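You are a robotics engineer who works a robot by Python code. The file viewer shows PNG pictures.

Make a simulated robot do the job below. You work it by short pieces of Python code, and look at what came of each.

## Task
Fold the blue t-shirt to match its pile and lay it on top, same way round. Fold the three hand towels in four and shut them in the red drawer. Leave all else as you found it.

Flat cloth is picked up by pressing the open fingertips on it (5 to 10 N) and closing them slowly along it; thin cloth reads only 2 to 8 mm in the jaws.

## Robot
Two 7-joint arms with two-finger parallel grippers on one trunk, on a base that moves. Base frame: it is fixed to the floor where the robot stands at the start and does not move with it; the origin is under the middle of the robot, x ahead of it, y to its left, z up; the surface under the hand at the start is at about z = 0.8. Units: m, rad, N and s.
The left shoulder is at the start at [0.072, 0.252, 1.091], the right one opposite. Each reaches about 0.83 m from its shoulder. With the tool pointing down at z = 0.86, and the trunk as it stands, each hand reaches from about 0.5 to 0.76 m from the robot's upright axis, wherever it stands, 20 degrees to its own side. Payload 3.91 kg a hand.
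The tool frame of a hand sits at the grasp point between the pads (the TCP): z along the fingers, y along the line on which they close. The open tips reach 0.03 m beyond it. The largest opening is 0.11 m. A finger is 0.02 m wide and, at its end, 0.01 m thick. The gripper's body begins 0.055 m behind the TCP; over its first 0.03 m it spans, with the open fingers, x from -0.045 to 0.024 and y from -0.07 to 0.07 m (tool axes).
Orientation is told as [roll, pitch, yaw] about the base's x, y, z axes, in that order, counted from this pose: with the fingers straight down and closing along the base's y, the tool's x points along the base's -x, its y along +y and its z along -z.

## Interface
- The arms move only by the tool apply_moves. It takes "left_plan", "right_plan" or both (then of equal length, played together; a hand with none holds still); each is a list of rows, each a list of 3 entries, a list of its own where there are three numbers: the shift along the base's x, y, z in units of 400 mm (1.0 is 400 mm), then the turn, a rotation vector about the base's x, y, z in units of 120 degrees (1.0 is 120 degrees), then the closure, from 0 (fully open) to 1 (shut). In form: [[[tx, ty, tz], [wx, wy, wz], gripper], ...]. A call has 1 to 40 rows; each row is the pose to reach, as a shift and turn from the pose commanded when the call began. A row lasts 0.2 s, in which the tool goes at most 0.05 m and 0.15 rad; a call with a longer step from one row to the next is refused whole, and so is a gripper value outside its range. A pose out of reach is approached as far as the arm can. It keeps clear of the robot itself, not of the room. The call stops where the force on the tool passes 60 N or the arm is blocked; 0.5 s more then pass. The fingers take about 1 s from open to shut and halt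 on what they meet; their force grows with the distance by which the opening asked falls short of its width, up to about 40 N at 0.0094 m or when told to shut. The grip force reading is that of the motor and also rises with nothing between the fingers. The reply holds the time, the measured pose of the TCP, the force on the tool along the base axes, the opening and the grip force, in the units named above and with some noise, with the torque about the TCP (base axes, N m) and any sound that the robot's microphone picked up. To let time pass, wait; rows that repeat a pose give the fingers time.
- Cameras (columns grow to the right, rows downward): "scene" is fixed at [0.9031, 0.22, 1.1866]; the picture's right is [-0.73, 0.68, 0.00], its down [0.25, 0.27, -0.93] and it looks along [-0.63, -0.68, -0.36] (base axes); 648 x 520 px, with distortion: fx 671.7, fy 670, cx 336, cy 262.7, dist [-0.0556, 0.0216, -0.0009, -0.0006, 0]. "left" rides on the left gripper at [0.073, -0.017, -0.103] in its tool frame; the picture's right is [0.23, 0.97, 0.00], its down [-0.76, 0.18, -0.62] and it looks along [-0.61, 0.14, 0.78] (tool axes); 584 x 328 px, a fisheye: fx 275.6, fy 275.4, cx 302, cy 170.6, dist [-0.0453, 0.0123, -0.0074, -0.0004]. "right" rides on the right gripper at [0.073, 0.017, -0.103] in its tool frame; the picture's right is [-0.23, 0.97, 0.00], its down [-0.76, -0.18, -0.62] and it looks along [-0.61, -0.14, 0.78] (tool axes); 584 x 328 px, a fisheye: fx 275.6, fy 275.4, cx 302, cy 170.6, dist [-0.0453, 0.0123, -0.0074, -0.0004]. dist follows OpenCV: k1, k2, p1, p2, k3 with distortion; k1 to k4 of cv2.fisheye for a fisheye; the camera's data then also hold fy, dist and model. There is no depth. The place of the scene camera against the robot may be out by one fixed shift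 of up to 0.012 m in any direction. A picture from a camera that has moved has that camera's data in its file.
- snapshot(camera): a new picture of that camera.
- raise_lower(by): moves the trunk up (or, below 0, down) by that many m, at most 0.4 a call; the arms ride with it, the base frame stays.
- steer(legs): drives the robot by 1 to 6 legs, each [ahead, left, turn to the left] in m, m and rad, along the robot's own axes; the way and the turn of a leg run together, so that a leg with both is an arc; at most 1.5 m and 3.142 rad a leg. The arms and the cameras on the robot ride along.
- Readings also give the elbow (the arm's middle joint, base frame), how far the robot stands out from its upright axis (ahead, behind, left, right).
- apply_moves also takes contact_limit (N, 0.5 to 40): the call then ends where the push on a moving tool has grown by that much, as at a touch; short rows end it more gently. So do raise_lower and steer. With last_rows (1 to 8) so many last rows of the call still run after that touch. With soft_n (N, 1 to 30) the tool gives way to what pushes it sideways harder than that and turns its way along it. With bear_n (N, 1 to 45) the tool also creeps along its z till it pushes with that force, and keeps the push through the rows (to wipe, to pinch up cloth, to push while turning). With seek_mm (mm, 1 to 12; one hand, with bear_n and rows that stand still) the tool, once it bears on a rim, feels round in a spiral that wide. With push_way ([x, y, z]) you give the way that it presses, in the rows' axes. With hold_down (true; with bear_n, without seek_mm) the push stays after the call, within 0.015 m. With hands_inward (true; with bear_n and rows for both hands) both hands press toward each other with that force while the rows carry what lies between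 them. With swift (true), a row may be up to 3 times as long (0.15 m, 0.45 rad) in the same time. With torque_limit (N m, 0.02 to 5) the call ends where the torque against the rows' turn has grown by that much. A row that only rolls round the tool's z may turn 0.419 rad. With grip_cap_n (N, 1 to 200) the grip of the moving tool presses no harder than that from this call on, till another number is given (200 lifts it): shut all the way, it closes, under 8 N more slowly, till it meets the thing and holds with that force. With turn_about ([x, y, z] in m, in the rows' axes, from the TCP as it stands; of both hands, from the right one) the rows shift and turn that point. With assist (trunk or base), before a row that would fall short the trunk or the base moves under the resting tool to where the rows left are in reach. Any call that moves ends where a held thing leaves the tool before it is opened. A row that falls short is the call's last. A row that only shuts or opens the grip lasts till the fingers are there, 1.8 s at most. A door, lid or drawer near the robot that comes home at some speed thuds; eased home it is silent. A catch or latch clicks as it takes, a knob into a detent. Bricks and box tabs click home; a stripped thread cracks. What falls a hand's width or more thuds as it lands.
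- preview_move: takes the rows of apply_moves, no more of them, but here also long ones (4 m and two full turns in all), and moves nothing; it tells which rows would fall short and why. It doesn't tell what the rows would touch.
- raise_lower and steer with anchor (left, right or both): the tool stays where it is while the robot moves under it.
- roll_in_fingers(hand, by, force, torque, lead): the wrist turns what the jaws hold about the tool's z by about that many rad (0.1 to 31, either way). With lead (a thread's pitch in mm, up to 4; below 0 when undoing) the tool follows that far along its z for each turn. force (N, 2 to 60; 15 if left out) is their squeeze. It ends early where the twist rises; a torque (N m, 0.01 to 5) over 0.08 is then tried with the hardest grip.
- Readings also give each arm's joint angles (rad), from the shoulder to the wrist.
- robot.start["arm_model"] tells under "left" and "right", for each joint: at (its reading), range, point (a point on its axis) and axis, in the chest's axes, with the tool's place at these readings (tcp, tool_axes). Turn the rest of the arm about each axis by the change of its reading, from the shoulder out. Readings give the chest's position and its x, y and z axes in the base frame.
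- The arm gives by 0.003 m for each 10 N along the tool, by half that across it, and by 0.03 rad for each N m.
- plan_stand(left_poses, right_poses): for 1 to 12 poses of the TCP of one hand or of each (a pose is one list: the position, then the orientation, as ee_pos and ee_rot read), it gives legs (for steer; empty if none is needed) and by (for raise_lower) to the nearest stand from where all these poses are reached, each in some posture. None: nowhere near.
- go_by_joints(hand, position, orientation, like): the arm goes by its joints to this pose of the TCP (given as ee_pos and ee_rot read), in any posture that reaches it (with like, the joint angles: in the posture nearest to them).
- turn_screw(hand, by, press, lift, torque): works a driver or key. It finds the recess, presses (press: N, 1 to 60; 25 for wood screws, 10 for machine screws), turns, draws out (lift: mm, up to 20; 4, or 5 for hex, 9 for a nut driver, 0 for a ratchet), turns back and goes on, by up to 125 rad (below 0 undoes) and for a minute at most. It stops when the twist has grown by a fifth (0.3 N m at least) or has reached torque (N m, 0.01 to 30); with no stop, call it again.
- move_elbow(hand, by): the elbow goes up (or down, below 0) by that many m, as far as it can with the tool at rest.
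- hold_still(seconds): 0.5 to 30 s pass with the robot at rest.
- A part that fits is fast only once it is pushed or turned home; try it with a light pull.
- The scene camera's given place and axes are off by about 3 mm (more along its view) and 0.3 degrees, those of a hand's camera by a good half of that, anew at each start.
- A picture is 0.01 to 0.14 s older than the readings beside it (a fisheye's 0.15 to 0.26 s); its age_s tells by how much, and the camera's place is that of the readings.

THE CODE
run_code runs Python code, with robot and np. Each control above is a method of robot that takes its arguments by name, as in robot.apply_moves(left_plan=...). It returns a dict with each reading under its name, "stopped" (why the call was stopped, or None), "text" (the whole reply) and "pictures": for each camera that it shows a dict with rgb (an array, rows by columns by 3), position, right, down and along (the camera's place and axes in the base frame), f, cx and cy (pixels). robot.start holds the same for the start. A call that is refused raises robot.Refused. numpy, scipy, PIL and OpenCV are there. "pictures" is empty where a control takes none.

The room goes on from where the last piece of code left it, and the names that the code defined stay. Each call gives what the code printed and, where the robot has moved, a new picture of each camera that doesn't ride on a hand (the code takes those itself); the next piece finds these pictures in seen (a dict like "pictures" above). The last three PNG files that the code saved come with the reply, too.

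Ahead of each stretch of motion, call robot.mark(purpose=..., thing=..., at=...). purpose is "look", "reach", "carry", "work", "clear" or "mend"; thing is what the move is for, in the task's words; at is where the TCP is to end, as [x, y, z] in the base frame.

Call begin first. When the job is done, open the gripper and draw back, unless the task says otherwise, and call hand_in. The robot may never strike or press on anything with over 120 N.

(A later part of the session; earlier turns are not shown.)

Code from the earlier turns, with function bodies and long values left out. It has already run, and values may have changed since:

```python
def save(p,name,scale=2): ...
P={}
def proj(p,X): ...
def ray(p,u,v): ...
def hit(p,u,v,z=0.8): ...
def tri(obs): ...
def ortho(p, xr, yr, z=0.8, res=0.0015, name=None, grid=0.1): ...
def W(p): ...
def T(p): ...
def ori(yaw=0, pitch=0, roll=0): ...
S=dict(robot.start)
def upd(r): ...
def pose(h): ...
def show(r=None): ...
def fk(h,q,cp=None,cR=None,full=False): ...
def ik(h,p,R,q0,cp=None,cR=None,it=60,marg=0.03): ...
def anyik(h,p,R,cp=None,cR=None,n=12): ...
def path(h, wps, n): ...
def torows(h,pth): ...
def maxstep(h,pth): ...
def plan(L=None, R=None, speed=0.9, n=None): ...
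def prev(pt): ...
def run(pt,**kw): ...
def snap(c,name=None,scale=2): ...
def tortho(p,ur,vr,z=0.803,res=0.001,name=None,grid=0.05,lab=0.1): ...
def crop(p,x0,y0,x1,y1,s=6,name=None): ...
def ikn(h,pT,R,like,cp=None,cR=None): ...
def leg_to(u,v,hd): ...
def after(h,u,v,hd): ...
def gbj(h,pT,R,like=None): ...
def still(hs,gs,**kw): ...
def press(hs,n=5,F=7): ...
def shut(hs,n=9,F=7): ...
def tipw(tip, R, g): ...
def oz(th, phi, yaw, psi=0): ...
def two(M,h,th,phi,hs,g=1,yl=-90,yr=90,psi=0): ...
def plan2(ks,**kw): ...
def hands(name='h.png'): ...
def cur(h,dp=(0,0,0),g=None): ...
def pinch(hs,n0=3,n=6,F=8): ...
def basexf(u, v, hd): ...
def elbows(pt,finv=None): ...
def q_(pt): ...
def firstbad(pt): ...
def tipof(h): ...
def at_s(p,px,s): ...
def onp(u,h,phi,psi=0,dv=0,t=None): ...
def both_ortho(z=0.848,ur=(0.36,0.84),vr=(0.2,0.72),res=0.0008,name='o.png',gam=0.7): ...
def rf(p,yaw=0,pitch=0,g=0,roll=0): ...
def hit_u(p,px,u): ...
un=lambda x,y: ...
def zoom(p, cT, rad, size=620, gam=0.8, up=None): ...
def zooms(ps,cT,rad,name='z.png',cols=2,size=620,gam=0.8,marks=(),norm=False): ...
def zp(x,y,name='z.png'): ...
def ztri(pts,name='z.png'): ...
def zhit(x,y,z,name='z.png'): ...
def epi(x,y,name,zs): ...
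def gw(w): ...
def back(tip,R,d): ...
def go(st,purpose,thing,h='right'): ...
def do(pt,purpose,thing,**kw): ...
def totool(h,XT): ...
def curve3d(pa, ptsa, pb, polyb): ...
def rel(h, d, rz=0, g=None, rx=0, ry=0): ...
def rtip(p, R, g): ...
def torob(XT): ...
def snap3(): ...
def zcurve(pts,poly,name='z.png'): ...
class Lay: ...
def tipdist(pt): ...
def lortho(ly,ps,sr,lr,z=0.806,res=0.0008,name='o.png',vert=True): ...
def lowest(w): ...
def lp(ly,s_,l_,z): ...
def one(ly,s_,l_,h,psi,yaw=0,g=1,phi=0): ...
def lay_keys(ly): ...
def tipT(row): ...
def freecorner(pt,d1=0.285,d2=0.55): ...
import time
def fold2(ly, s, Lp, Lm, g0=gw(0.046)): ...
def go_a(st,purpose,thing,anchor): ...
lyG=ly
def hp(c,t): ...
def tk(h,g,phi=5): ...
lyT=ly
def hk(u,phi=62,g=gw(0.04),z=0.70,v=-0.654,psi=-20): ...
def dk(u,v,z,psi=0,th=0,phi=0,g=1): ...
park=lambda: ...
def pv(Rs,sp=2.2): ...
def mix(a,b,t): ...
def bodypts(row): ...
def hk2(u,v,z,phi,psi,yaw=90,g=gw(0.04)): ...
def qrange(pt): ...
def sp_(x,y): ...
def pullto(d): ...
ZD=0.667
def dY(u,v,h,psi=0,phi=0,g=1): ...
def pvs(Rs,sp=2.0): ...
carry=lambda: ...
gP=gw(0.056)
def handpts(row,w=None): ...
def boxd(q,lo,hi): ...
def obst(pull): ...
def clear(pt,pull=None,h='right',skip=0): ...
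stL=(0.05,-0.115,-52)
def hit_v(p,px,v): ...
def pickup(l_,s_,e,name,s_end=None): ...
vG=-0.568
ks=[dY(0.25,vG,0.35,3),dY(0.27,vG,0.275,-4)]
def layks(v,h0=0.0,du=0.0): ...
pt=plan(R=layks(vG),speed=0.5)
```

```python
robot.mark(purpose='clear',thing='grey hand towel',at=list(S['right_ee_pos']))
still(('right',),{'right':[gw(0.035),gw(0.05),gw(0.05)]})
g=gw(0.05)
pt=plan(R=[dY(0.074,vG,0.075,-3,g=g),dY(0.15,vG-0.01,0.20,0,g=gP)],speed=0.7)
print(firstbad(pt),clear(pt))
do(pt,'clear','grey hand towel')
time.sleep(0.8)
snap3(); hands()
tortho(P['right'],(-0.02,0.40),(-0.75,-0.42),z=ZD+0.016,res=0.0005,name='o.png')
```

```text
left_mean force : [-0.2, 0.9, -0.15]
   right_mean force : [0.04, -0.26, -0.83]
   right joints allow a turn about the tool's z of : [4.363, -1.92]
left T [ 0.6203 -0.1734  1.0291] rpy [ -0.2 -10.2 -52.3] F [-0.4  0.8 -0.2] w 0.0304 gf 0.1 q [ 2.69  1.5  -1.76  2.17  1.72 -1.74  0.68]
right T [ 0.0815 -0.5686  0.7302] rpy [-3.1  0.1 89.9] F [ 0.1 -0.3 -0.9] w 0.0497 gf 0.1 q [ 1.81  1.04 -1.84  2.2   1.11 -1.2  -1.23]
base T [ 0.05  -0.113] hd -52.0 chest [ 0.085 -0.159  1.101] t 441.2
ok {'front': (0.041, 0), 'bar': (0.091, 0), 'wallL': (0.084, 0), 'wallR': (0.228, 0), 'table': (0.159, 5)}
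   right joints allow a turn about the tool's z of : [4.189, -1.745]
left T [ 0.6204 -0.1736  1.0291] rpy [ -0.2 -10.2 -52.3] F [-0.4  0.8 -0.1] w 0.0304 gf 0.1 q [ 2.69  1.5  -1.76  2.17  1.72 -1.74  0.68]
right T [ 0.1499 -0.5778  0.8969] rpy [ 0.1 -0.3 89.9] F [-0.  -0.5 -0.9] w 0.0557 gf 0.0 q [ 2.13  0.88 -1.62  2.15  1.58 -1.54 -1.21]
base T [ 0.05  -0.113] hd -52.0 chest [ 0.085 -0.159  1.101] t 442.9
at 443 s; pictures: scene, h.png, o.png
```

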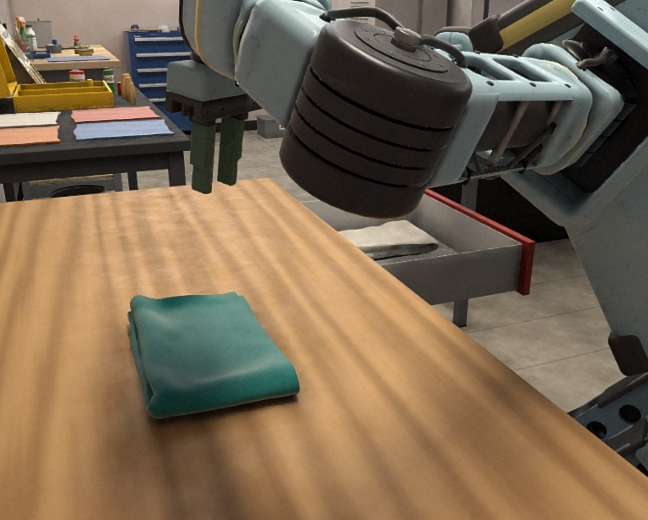

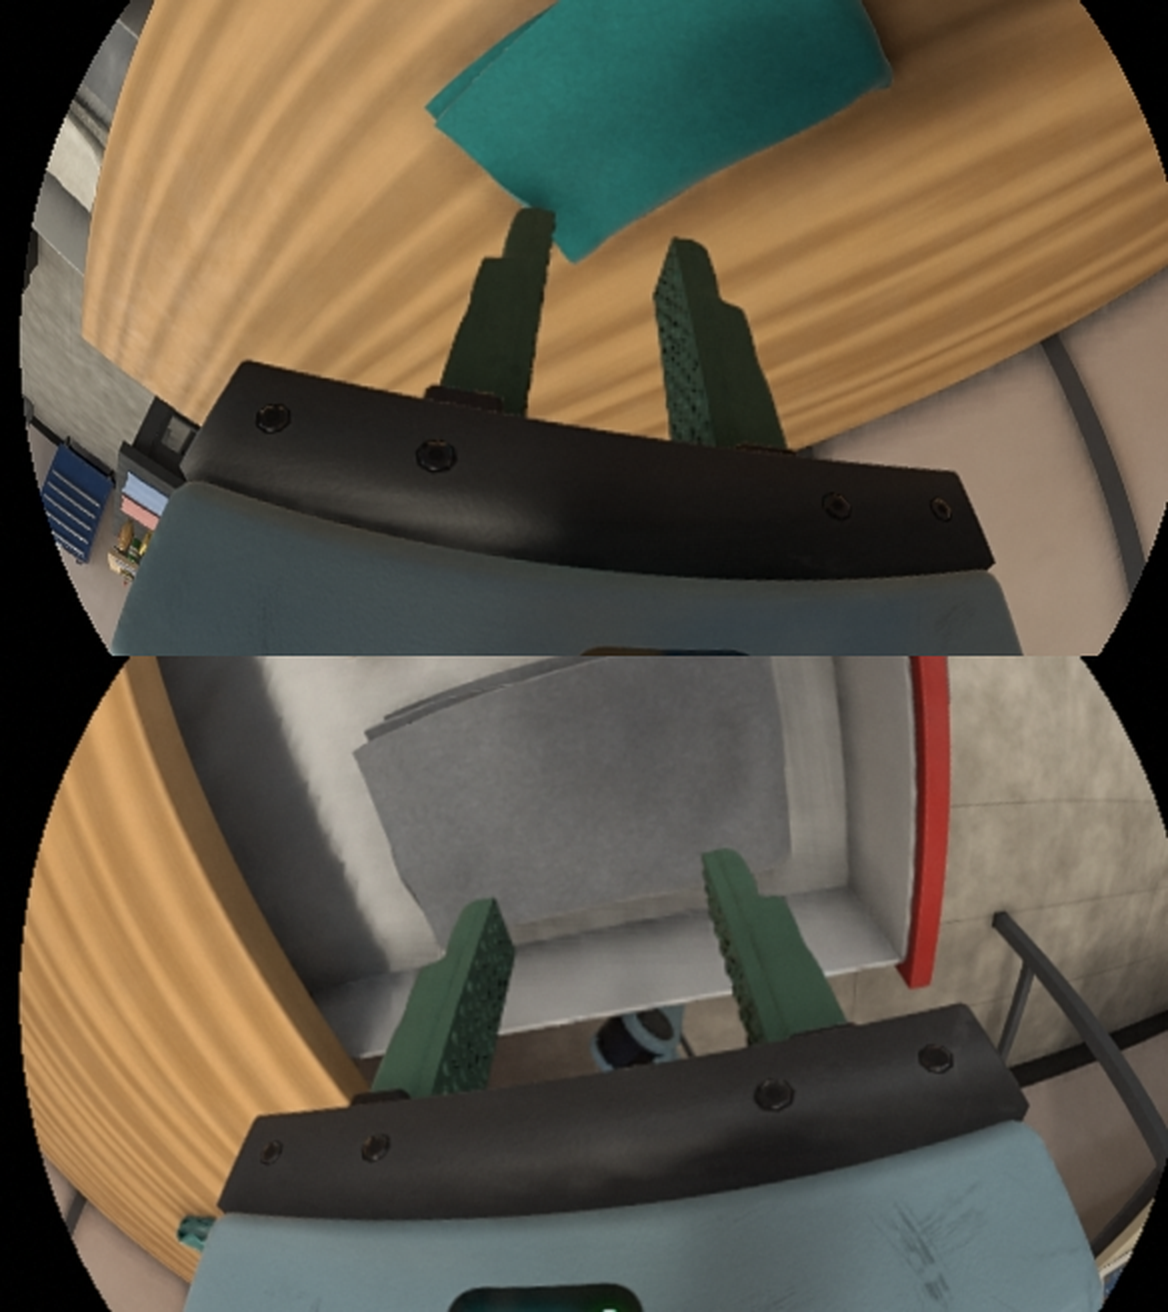

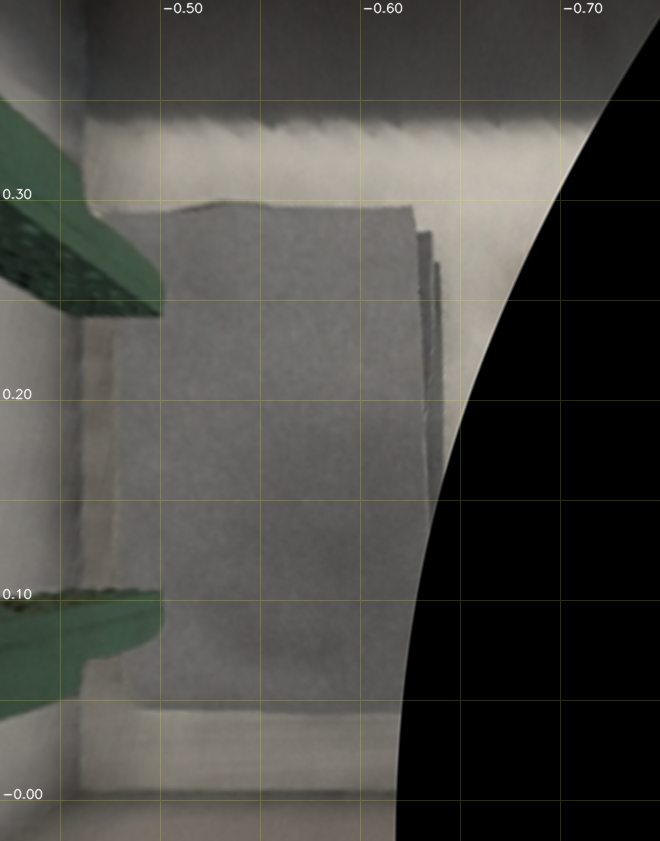

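```python
pt=plan(R=[rtip([0.52,-0.14,0.93],oz(0,3,-3,-8),gP)],speed=1.0)
print(firstbad(pt),len(pt['right']),clear(pt))
assert min(x[0] for x in clear(pt).values())>0.04
do(pt,'reach','teal hand towel: from the drawer toward it')
go((0.08,-0.075,4),'reach','teal hand towel: face it')
pt=plan(R=[one(lyT,0.025,0.012-0.016,0.055,-12,0,gP)],speed=0.9)
print(firstbad(pt))
do(pt,'reach','teal hand towel: middle of its closed end')
time.sleep(0.4)
snap3(); hands()
lortho(lyT,[P['right']],(-0.08,0.18),(-0.15,0.1),z=0.816,res=0.0005,name='o.png')
```

```text
ok 18 {'front': (0.156, 0), 'bar': (0.228, 0), 'wallL': (0.153, 1), 'wallR': (0.284, 8), 'table': (0.127, 16)}
   right joints allow a turn about the tool's z of : [1.745, -4.189]
left T [ 0.6203 -0.1735  1.0292] rpy [ -0.2 -10.2 -52.3] F [-0.5  0.9  0. ] w 0.0304 gf 0.0 q [ 2.69  1.5  -1.76  2.17  1.72 -1.74  0.68]
right T [ 0.2622 -0.6065  0.9597] rpy [ -8.1  -3.6 -55.2] F [ 0.3 -0.1 -0.8] w 0.0557 gf 0.0 q [ 2.26  0.5  -1.6   1.72  1.61 -1.71  1.27]
base T [ 0.05  -0.113] hd -52.0 chest [ 0.085 -0.159  1.101] t 447.0
left T [0.4404 0.3671 1.0291] rpy [ -0.2 -10.2   4.5] F [-1.1 -0.1  0. ] w 0.0304 gf 0.0 q [ 2.69  1.5  -1.76  2.17  1.72 -1.74  0.68]
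right T [ 0.6069 -0.1695  0.9595] rpy [-8.1 -3.4  1.9] F [ 0.   0.2 -0.7] w 0.0557 gf 0.1 q [ 2.25  0.5  -1.6   1.72  1.61 -1.71  1.27]
base T [ 0.081 -0.077] hd 4.5 chest [ 0.135 -0.073  1.101] t 450.2
ok
   right joints allow a turn about the tool's z of : [1.745, -4.014]
left T [0.4402 0.367  1.0294] rpy [ -0.1 -10.2   4.5] F [-1.3 -0.1  0. ] w 0.0304 gf 0.1 q [ 2.69  1.5  -1.76  2.16  1.72 -1.74  0.68]
right T [ 0.6517 -0.0458  0.8881] rpy [-12.2  -0.1   0.2] F [-0.  -0.2 -1.3] w 0.0557 gf 0.1 q [ 2.13  0.02 -1.68  1.11  1.56 -1.68  1.16]
base T [ 0.081 -0.077] hd 4.5 chest [ 0.135 -0.074  1.101] t 451.4
at 451 s; pictures: scene, h.png, o.png
```

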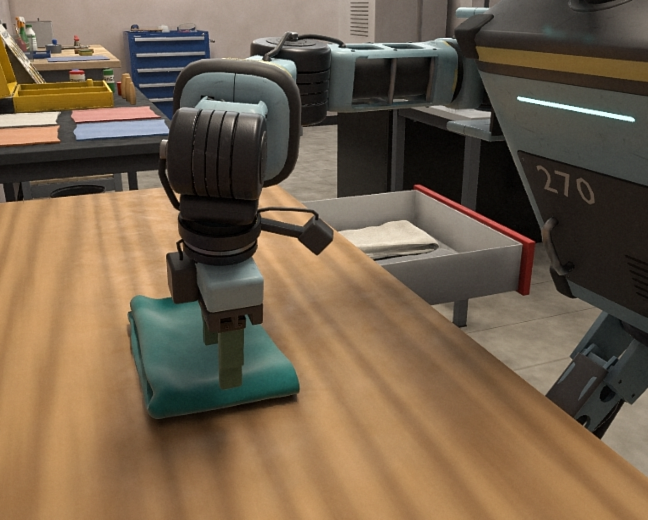

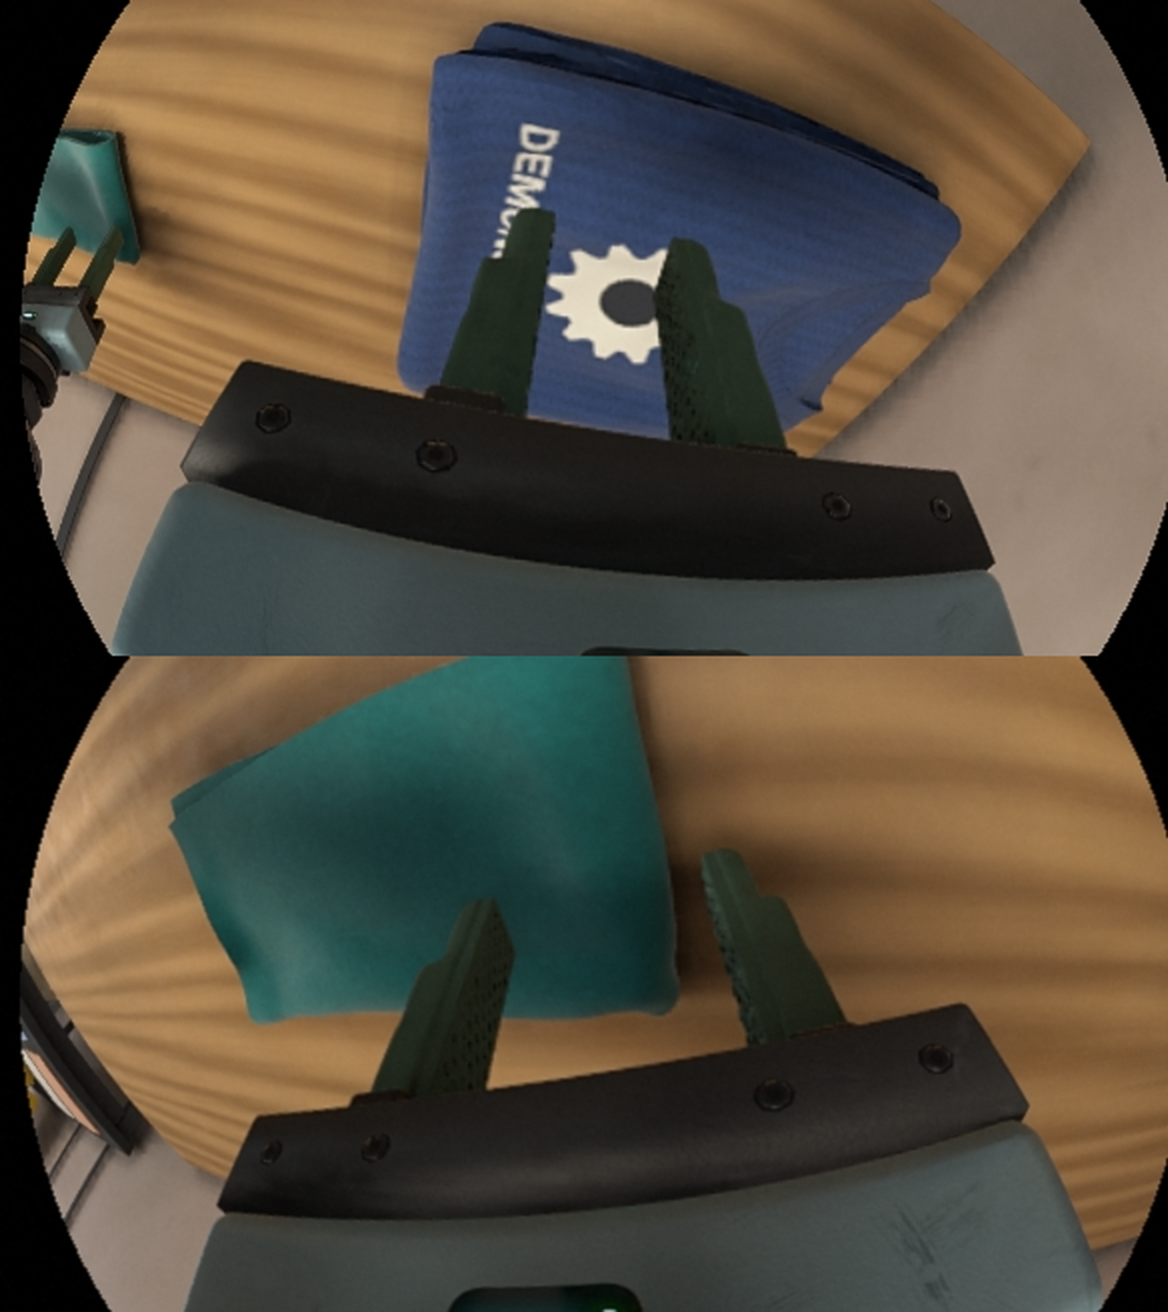

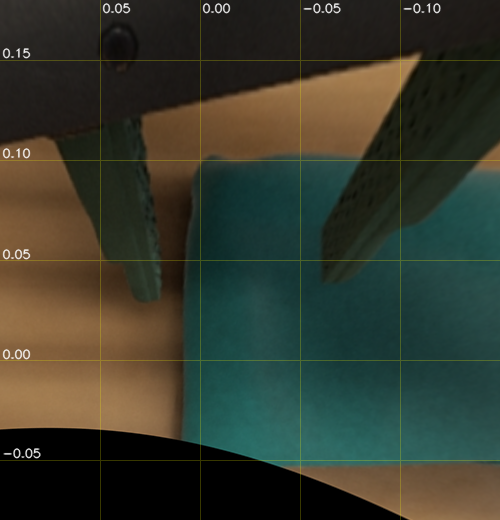

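```python
print(pickup(lyT,0.024,0.008,'teal hand towel',-0.03))
```

```text
right joints allow a turn about the tool's z of : [1.745, -4.014]
left T [0.4402 0.3671 1.0293] rpy [ -0.2 -10.2   4.6] F [-1.   0.1  0. ] w 0.0304 gf 0.0 q [ 2.69  1.5  -1.76  2.16  1.72 -1.74  0.68]
right T [ 0.6529 -0.0543  0.8436] rpy [-12.    0.1  -0.3] F [0.5 0.4 0. ] w 0.0557 gf 0.1 q [ 2.06  0.04 -1.7   1.12  1.51 -1.62  1.16]
base T [ 0.081 -0.077] hd 4.5 chest [ 0.135 -0.074  1.101] t 452.5
   left_mean force : [-0.92, 0.47, 0.02]
   right_mean force : [-0.07, -0.86, 7.24]
   right joints allow a turn about the tool's z of : [1.745, -4.014]
left T [0.4398 0.3668 1.0296] rpy [ -0.2 -10.2   4.6] F [-1.   0.1  0. ] w 0.0304 gf 0.0 q [ 2.69  1.5  -1.76  2.17  1.72 -1.74  0.68]
right T [ 0.653  -0.0562  0.8438] rpy [-12.   -0.1  -0.2] F [ 0.4 -2.3  8.2] w 0.0085 gf 40.7 q [ 2.05  0.04 -1.7   1.12  1.5  -1.63  1.16]
base T [ 0.081 -0.077] hd 4.5 chest [ 0.135 -0.074  1.101] t 455.3
w 0.0085
False
at 455 s; pictures: scene, r.png
```

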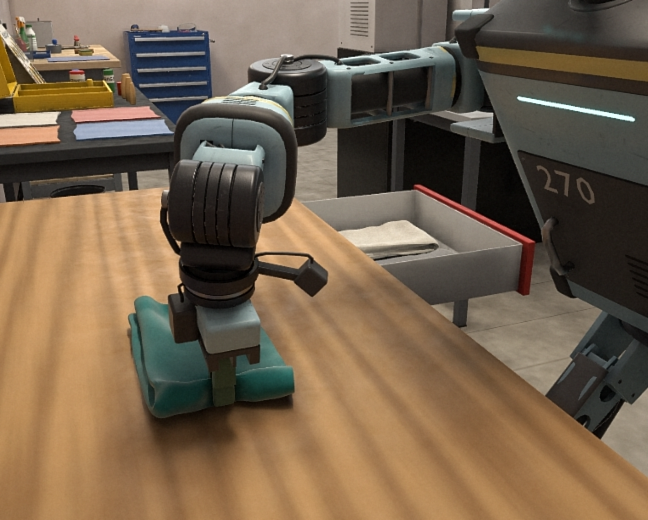

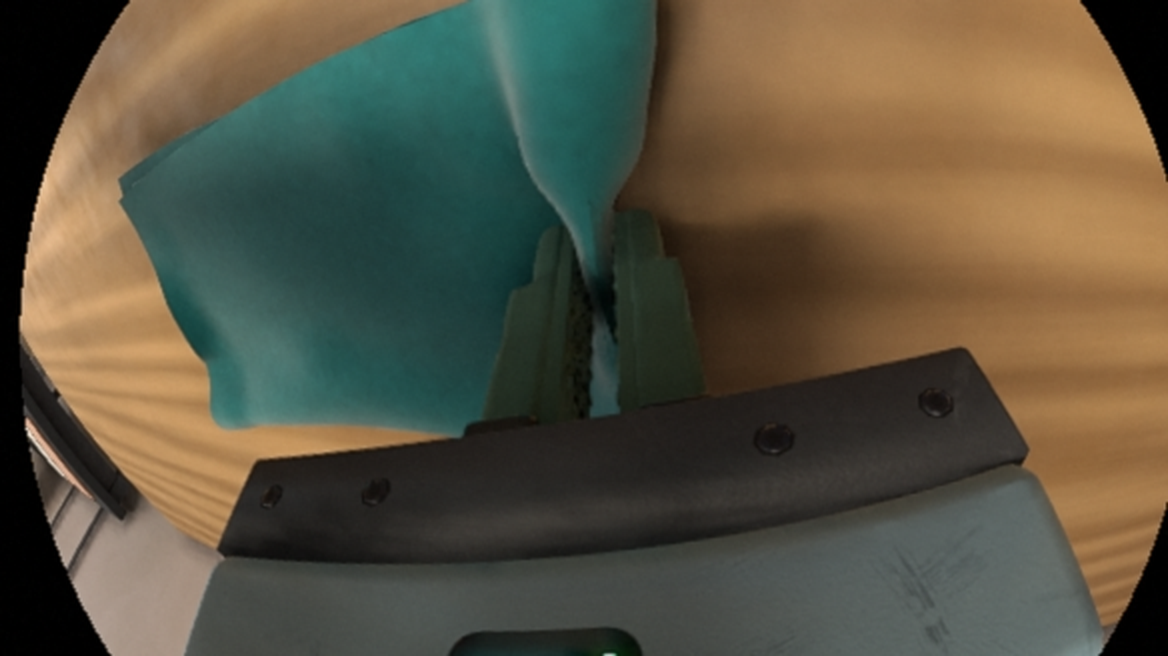

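```python
snap3()
crop(P['scene'],115,280,315,430,6,'c1.png')
zooms([P['left']],(0.63,-0.08,0.82),0.1,'z.png',cols=1,size=700,gam=0.7)
print(S['right_grip_width'])
```

```text
0.0085
at 455 s; pictures: c1.png, z.png
```

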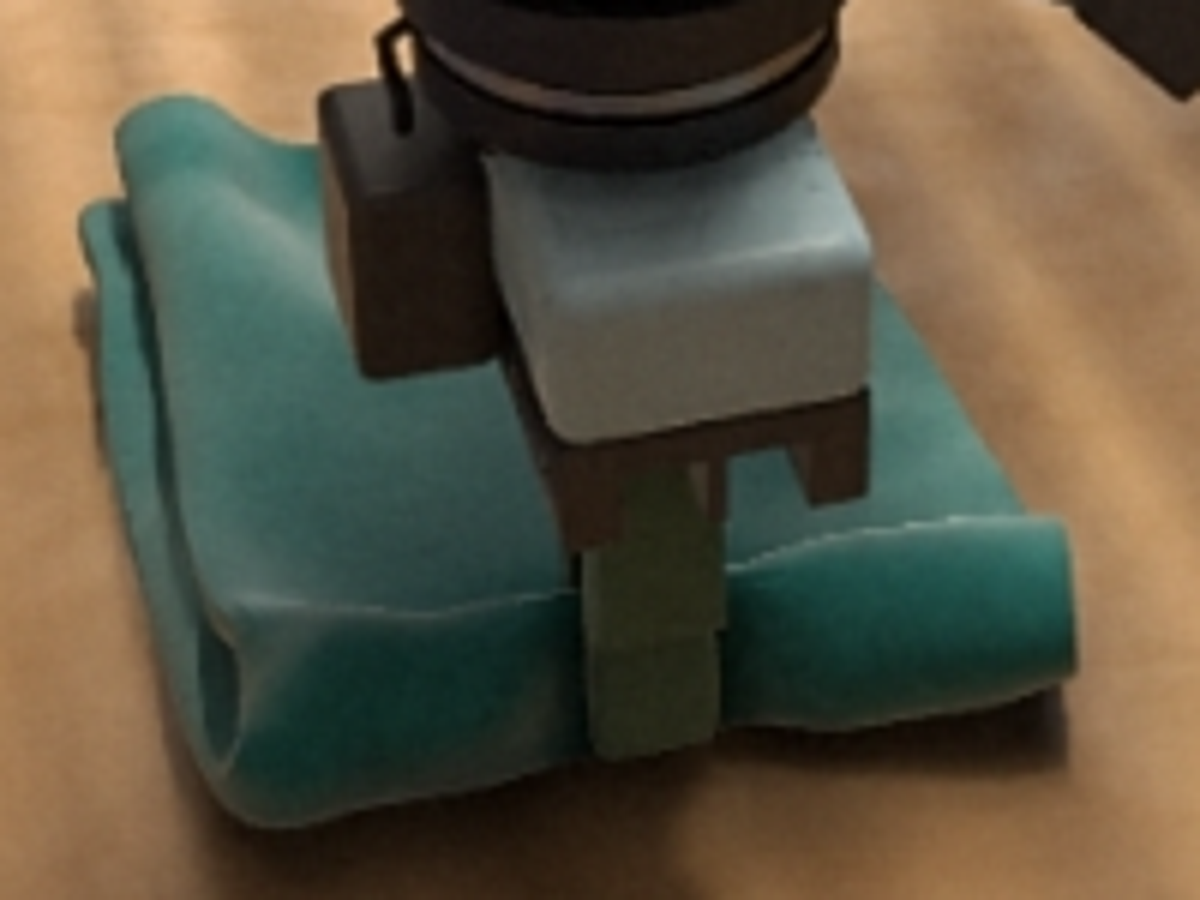

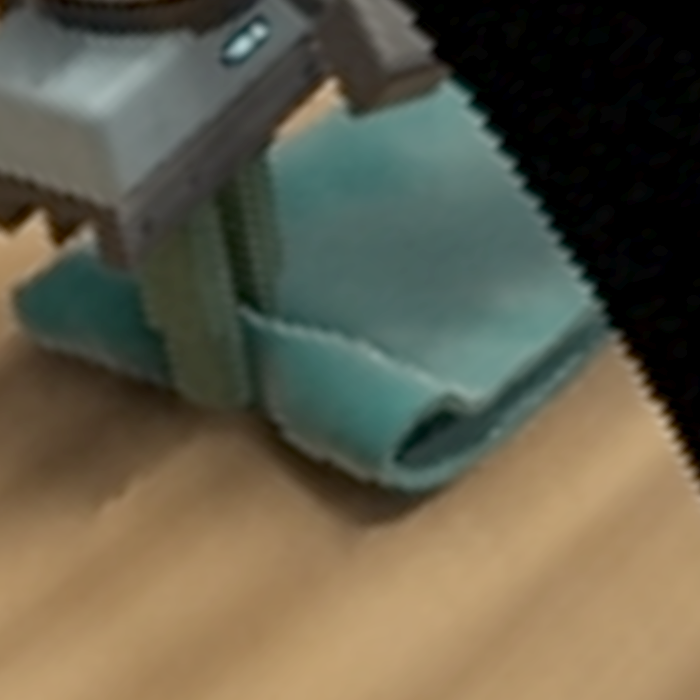

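```python
l_,s_,e,se=lyT,0.024,0.008,-0.03
ks=[one(l_,s_,e-0.03,0.05,-11),one(l_,s_,e-0.075,0.14,-8),one(l_,(s_+se)/2,e-0.16,0.24,-6,phi=8),one(l_,se,e-0.20,0.305,-6,phi=15)]
pt=plan(R=ks,speed=0.6)
print(firstbad(pt))
do(pt,'carry','teal hand towel: lift it for the drawer')
time.sleep(0.8); snap3()
zooms([P['scene'],P['left']],tipof('right')-[0,0,0.12],0.17,'z.png',cols=2,size=620,gam=0.7)
```

```text
ok
   right joints allow a turn about the tool's z of : [1.745, -4.189]
left T [0.4401 0.3668 1.0294] rpy [ -0.2 -10.2   4.6] F [-1.   0.1 -0.1] w 0.0304 gf 0.1 q [ 2.69  1.5  -1.76  2.17  1.72 -1.74  0.68]
right T [ 0.5903 -0.2361  1.1332] rpy [ -5.8 -14.5   0.2] F [ 0.3 -0.1 -1.9] w 0.0085 gf 39.2 q [ 2.56  0.68 -1.47  1.8   1.74 -1.87  1.21]
base T [ 0.08  -0.077] hd 4.5 chest [ 0.135 -0.074  1.101] t 458.2
at 459 s; pictures: scene, z.png
```

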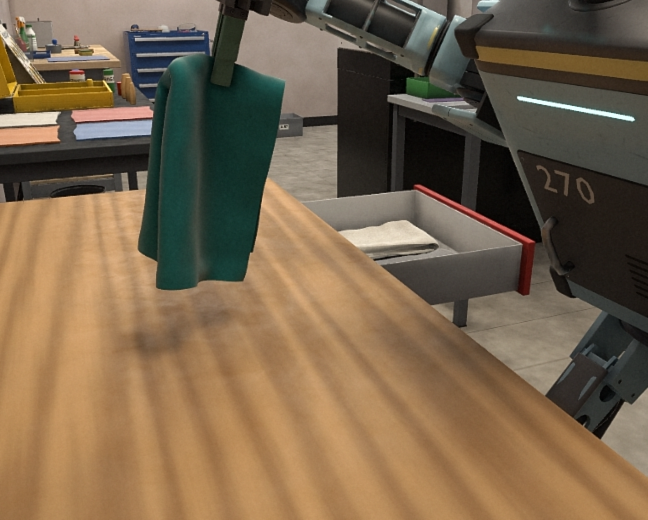

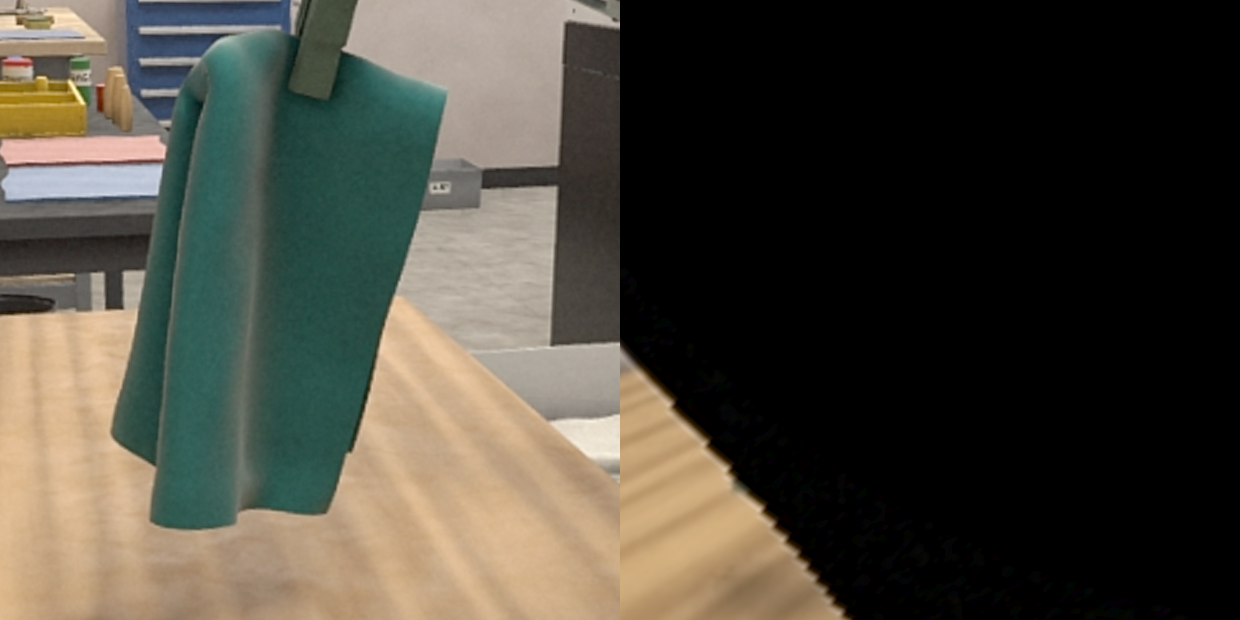

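```python
go(stL,'carry','teal hand towel: to the red drawer')
vT=-0.566
ks=[dY(0.25,vT,0.37,3),dY(0.265,vT,0.305,-4)]
pt=plan(R=ks,speed=0.8)
print(firstbad(pt),len(pt['right']),np.round([tipT(r) for r in pt['right'][::4]],3))
do(pt,'carry','teal hand towel: into the red drawer')
time.sleep(1.0)
snap3(); hands()
zooms([P['scene'],P['left']],(0.27,-0.56,0.78),0.14,'z.png',cols=2,size=620,gam=0.7)
```

```text
left T [ 0.6202 -0.1636  1.0294] rpy [ -0.2 -10.2 -51.2] F [-0.5  0.9  0. ] w 0.0304 gf 0.1 q [ 2.69  1.5  -1.76  2.17  1.72 -1.74  0.68]
right T [ 0.2067 -0.6273  1.1336] rpy [ -5.8 -14.7 -55.5] F [ 0.2 -0.2 -1.7] w 0.0083 gf 39.3 q [ 2.56  0.68 -1.47  1.8   1.74 -1.87  1.21]
base T [ 0.053 -0.115] hd -51.2 chest [ 0.085 -0.16   1.101] t 462.3
ok 24 [[ 0.207 -0.63   1.105]
 [ 0.206 -0.611  1.102]
 [ 0.211 -0.596  1.096]
 [ 0.22  -0.584  1.085]
 [ 0.232 -0.575  1.069]
 [ 0.245 -0.568  1.046]]
   right joints allow a turn about the tool's z of : [4.363, -1.745]
left T [ 0.6202 -0.164   1.0293] rpy [ -0.2 -10.2 -51.2] F [-0.4  0.7 -0.1] w 0.0304 gf 0.1 q [ 2.69  1.5  -1.76  2.17  1.72 -1.74  0.68]
right T [ 0.2628 -0.5659  1.0014] rpy [-3.8  0.2 89.9] F [ 0.3 -0.2 -1.4] w 0.0083 gf 39.2 q [ 2.34  0.58 -1.57  1.85  1.78 -1.58 -1.18]
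base T [ 0.052 -0.115] hd -51.2 chest [ 0.084 -0.16   1.102] t 467.7
at 469 s; pictures: scene, h.png, z.png
```

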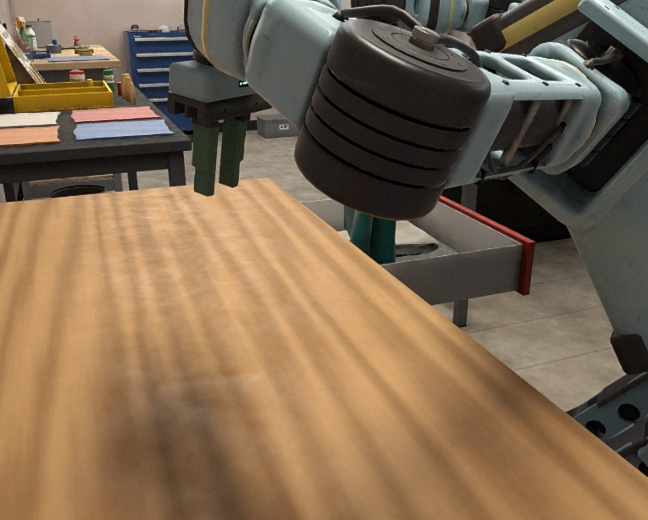

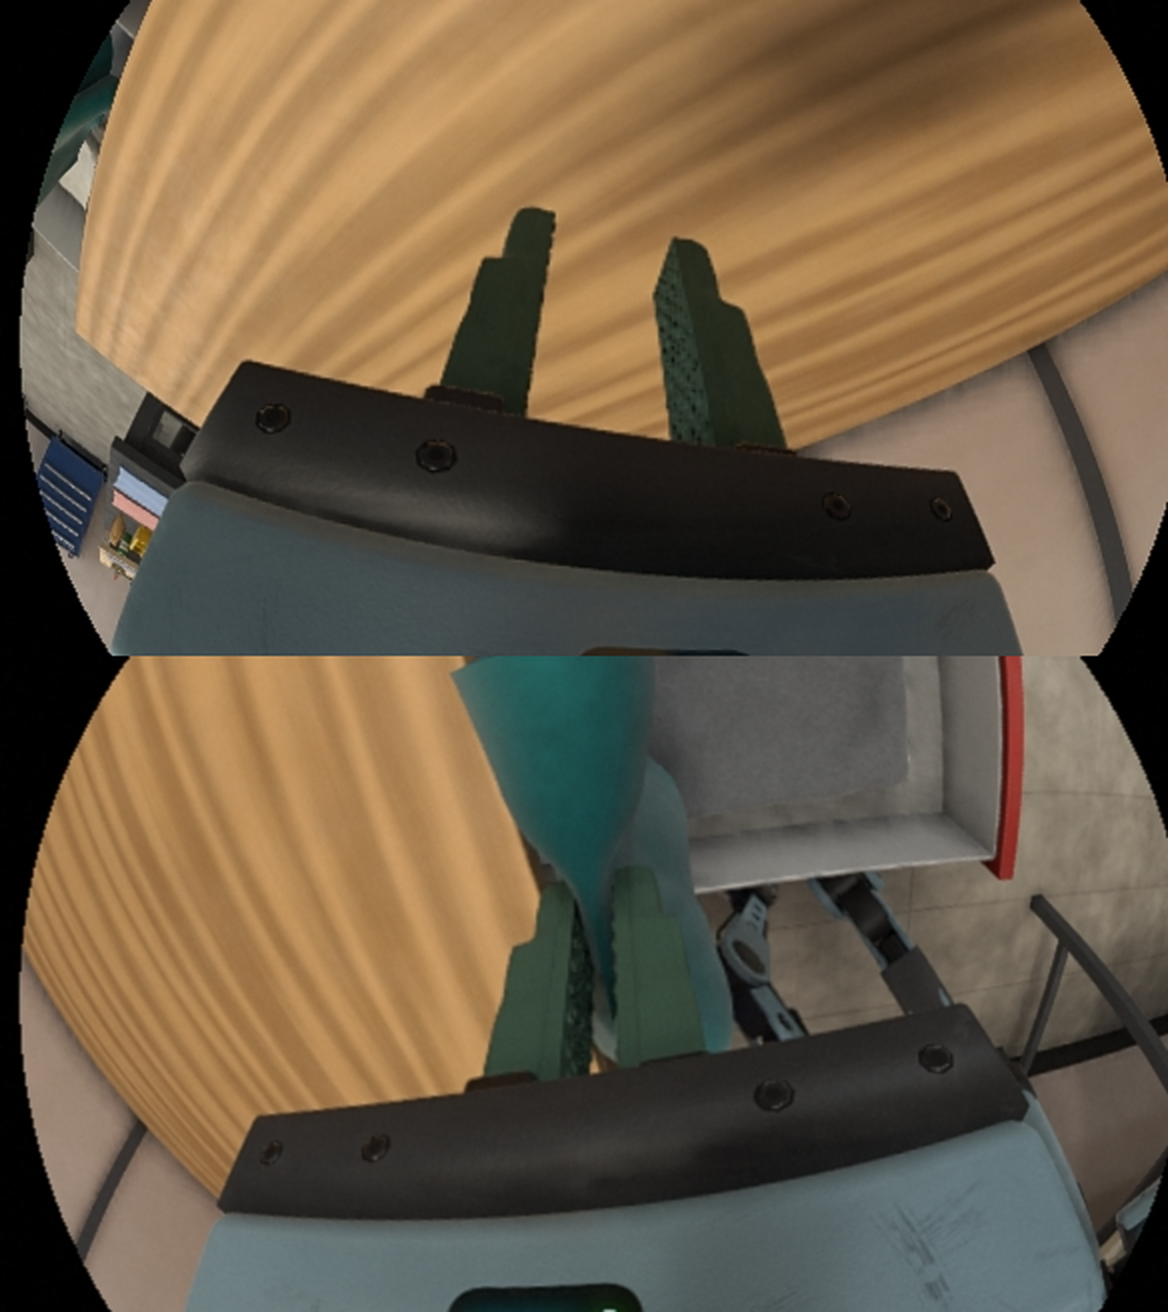

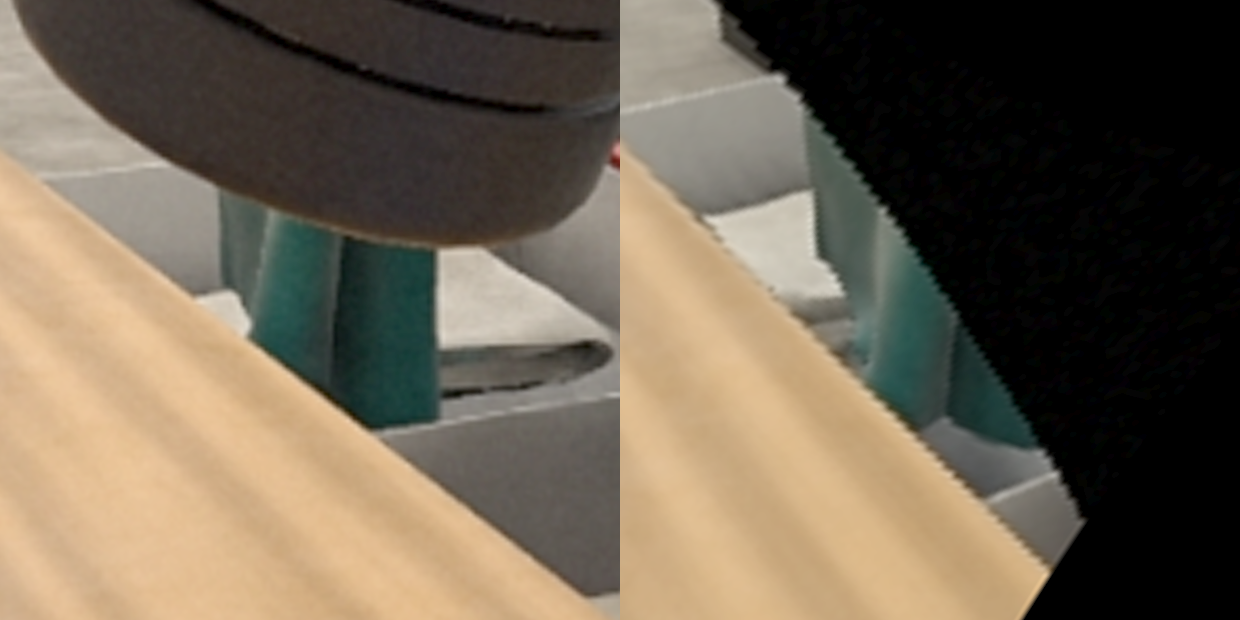

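```python
h0=0.022
ks=[dY(0.285,vT,h0+0.255,-9),dY(0.26,vT,h0+0.228,-14),dY(0.216,vT,h0+0.198,-17),dY(0.16,vT,h0+0.15,-17),dY(0.104,vT,h0+0.082,-12),dY(0.074,vT,h0+0.033,-7)]
pt=plan(R=ks,speed=0.45)
print(firstbad(pt),len(pt['right']),clear(pt))
if min(x[0] for x in clear(pt).values())>0.011:
    do(pt,'carry','teal hand towel: lay it in the red drawer')
    time.sleep(0.6)
    snap3(); hands()
    tortho(P['right'],(-0.02,0.40),(-0.72,-0.42),z=ZD+0.04,res=0.0005,name='o.png')
    zooms([P['scene'],P['left']],(0.2,-0.56,0.73),0.16,'z.png',cols=2,size=620,gam=0.7)
```

```text
ok 16 {'front': (0.026, 15), 'bar': (0.093, 15), 'wallL': (0.074, 15), 'wallR': (0.226, 15), 'table': (0.132, 3)}
   right joints allow a turn about the tool's z of : [4.363, -1.92]
left T [ 0.6203 -0.1638  1.0293] rpy [ -0.2 -10.2 -51.2] F [-0.4  0.8  0. ] w 0.0304 gf 0.1 q [ 2.69  1.5  -1.76  2.17  1.72 -1.74  0.68]
right T [ 0.0705 -0.5658  0.752 ] rpy [-7.6 -0.1 90. ] F [ 0.8 -0.2 -1.2] w 0.0083 gf 39.0 q [ 1.87  1.17 -1.88  2.31  1.09 -1.13 -1.23]
base T [ 0.052 -0.115] hd -51.2 chest [ 0.085 -0.16   1.101] t 473.6
at 474 s; pictures: scene, h.png, o.png, z.png
```

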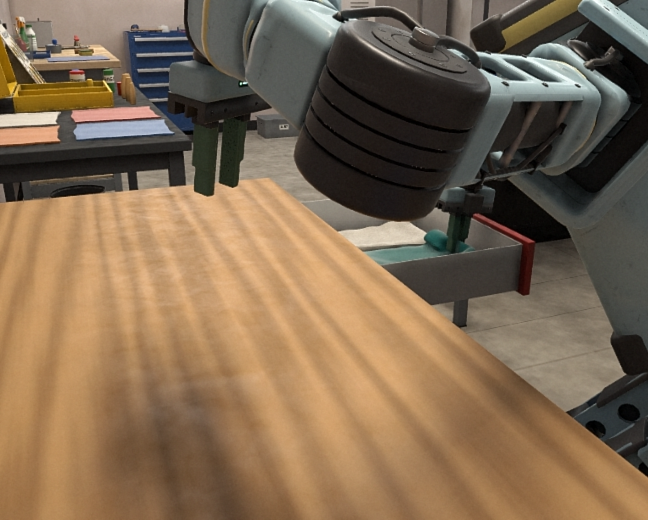

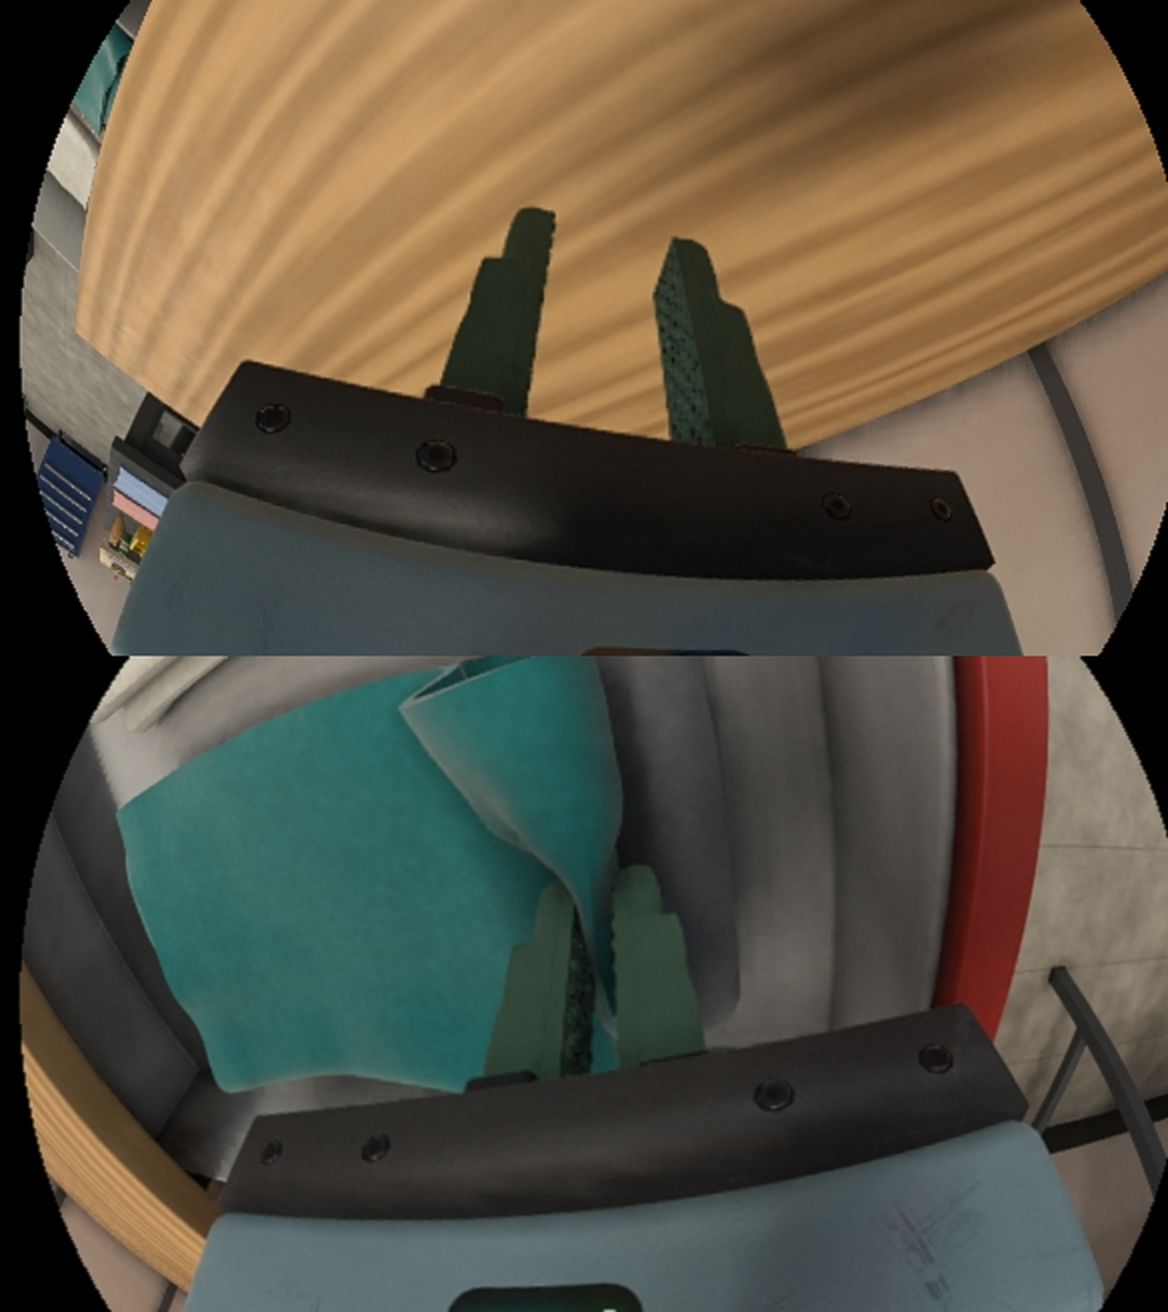

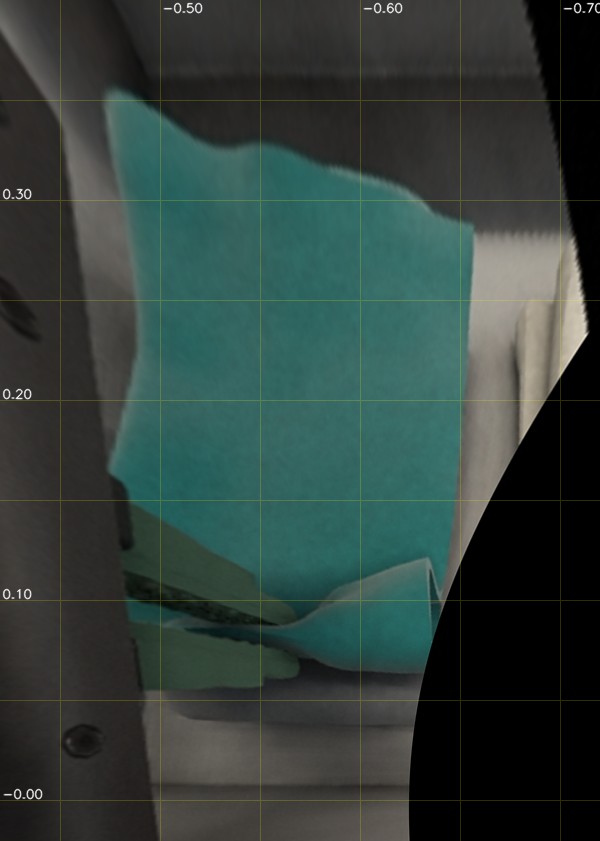

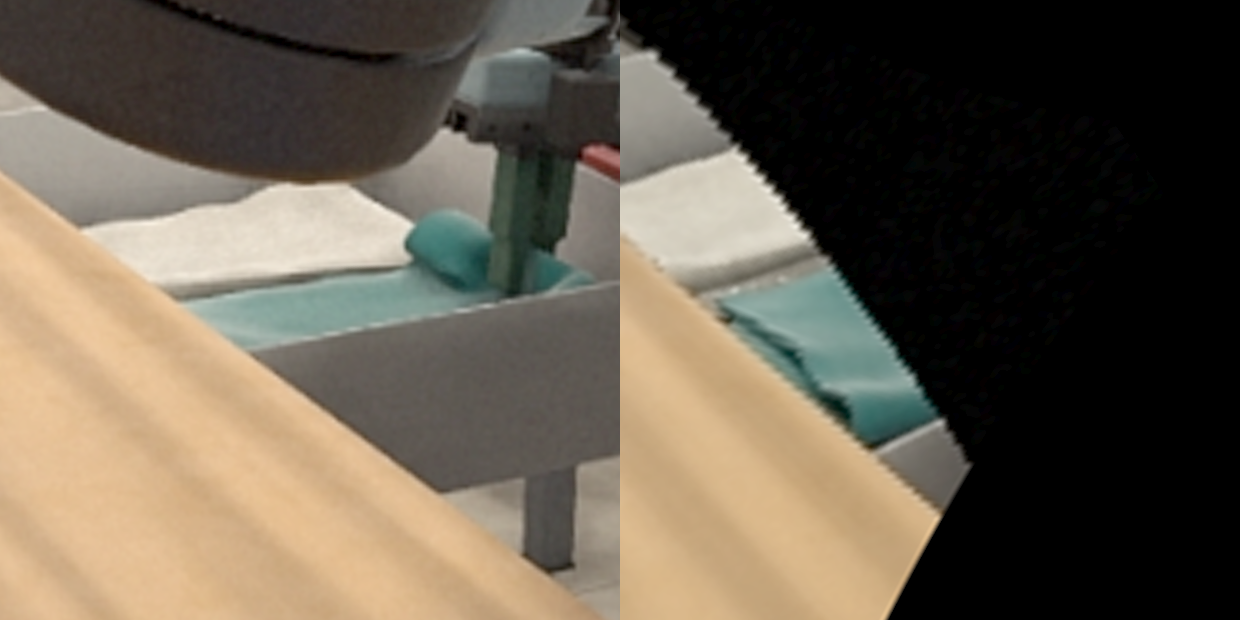

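```python
robot.mark(purpose='clear',thing='teal hand towel',at=list(S['right_ee_pos']))
still(('right',),{'right':[gw(0.03),gw(0.04),gw(0.04)]})
g=gw(0.04)
pt=plan(R=[dY(0.05,vT,h0+0.055,-8,g=g),dY(0.05,vT-0.005,h0+0.10,-4,g=g),dY(0.14,vT-0.03,0.235,0,g=g)],speed=0.6)
print(firstbad(pt),clear(pt))
if min(x[0] for x in clear(pt).values())>0.011:
    do(pt,'clear','teal hand towel')
    time.sleep(0.8)
    snap3(); hands()
    tortho(P['right'],(-0.02,0.40),(-0.75,-0.42),z=ZD+0.04,res=0.0005,name='o.png')
    zooms([P['scene'],P['left']],(0.2,-0.56,0.73),0.16,'z.png',cols=2,size=620,gam=0.7)
```

```text
left_mean force : [-0.15, 0.89, -0.06]
   right_mean force : [0.1, -0.3, -1.04]
   right joints allow a turn about the tool's z of : [4.363, -1.92]
left T [ 0.6203 -0.1639  1.0294] rpy [ -0.2 -10.2 -51.2] F [-0.5  0.8 -0.1] w 0.0304 gf 0.0 q [ 2.69  1.5  -1.76  2.17  1.72 -1.74  0.68]
right T [ 0.0706 -0.5661  0.7519] rpy [-7.2 -0.3 90. ] F [-0.  -0.2 -1. ] w 0.0403 gf 0.0 q [ 1.87  1.16 -1.88  2.3   1.1  -1.14 -1.23]
base T [ 0.052 -0.115] hd -51.2 chest [ 0.084 -0.16   1.101] t 474.5
ok {'front': (0.021, 0), 'bar': (0.074, 0), 'wallL': (0.086, 0), 'wallR': (0.232, 0), 'table': (0.192, 7)}
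   right joints allow a turn about the tool's z of : [4.189, -1.745]
left T [ 0.6201 -0.164   1.0299] rpy [ -0.2 -10.3 -51.2] F [-0.5  0.8 -0.1] w 0.0304 gf 0.1 q [ 2.69  1.5  -1.76  2.17  1.72 -1.74  0.68]
right T [ 0.1397 -0.5962  0.9327] rpy [ 0.  -0.2 89.9] F [ 0.3 -0.5 -1. ] w 0.0403 gf 0.0 q [ 2.26  0.95 -1.66  2.14  1.68 -1.56 -1.27]
base T [ 0.052 -0.115] hd -51.2 chest [ 0.084 -0.16   1.102] t 476.8
at 477 s; pictures: scene, h.png, o.png, z.png
```

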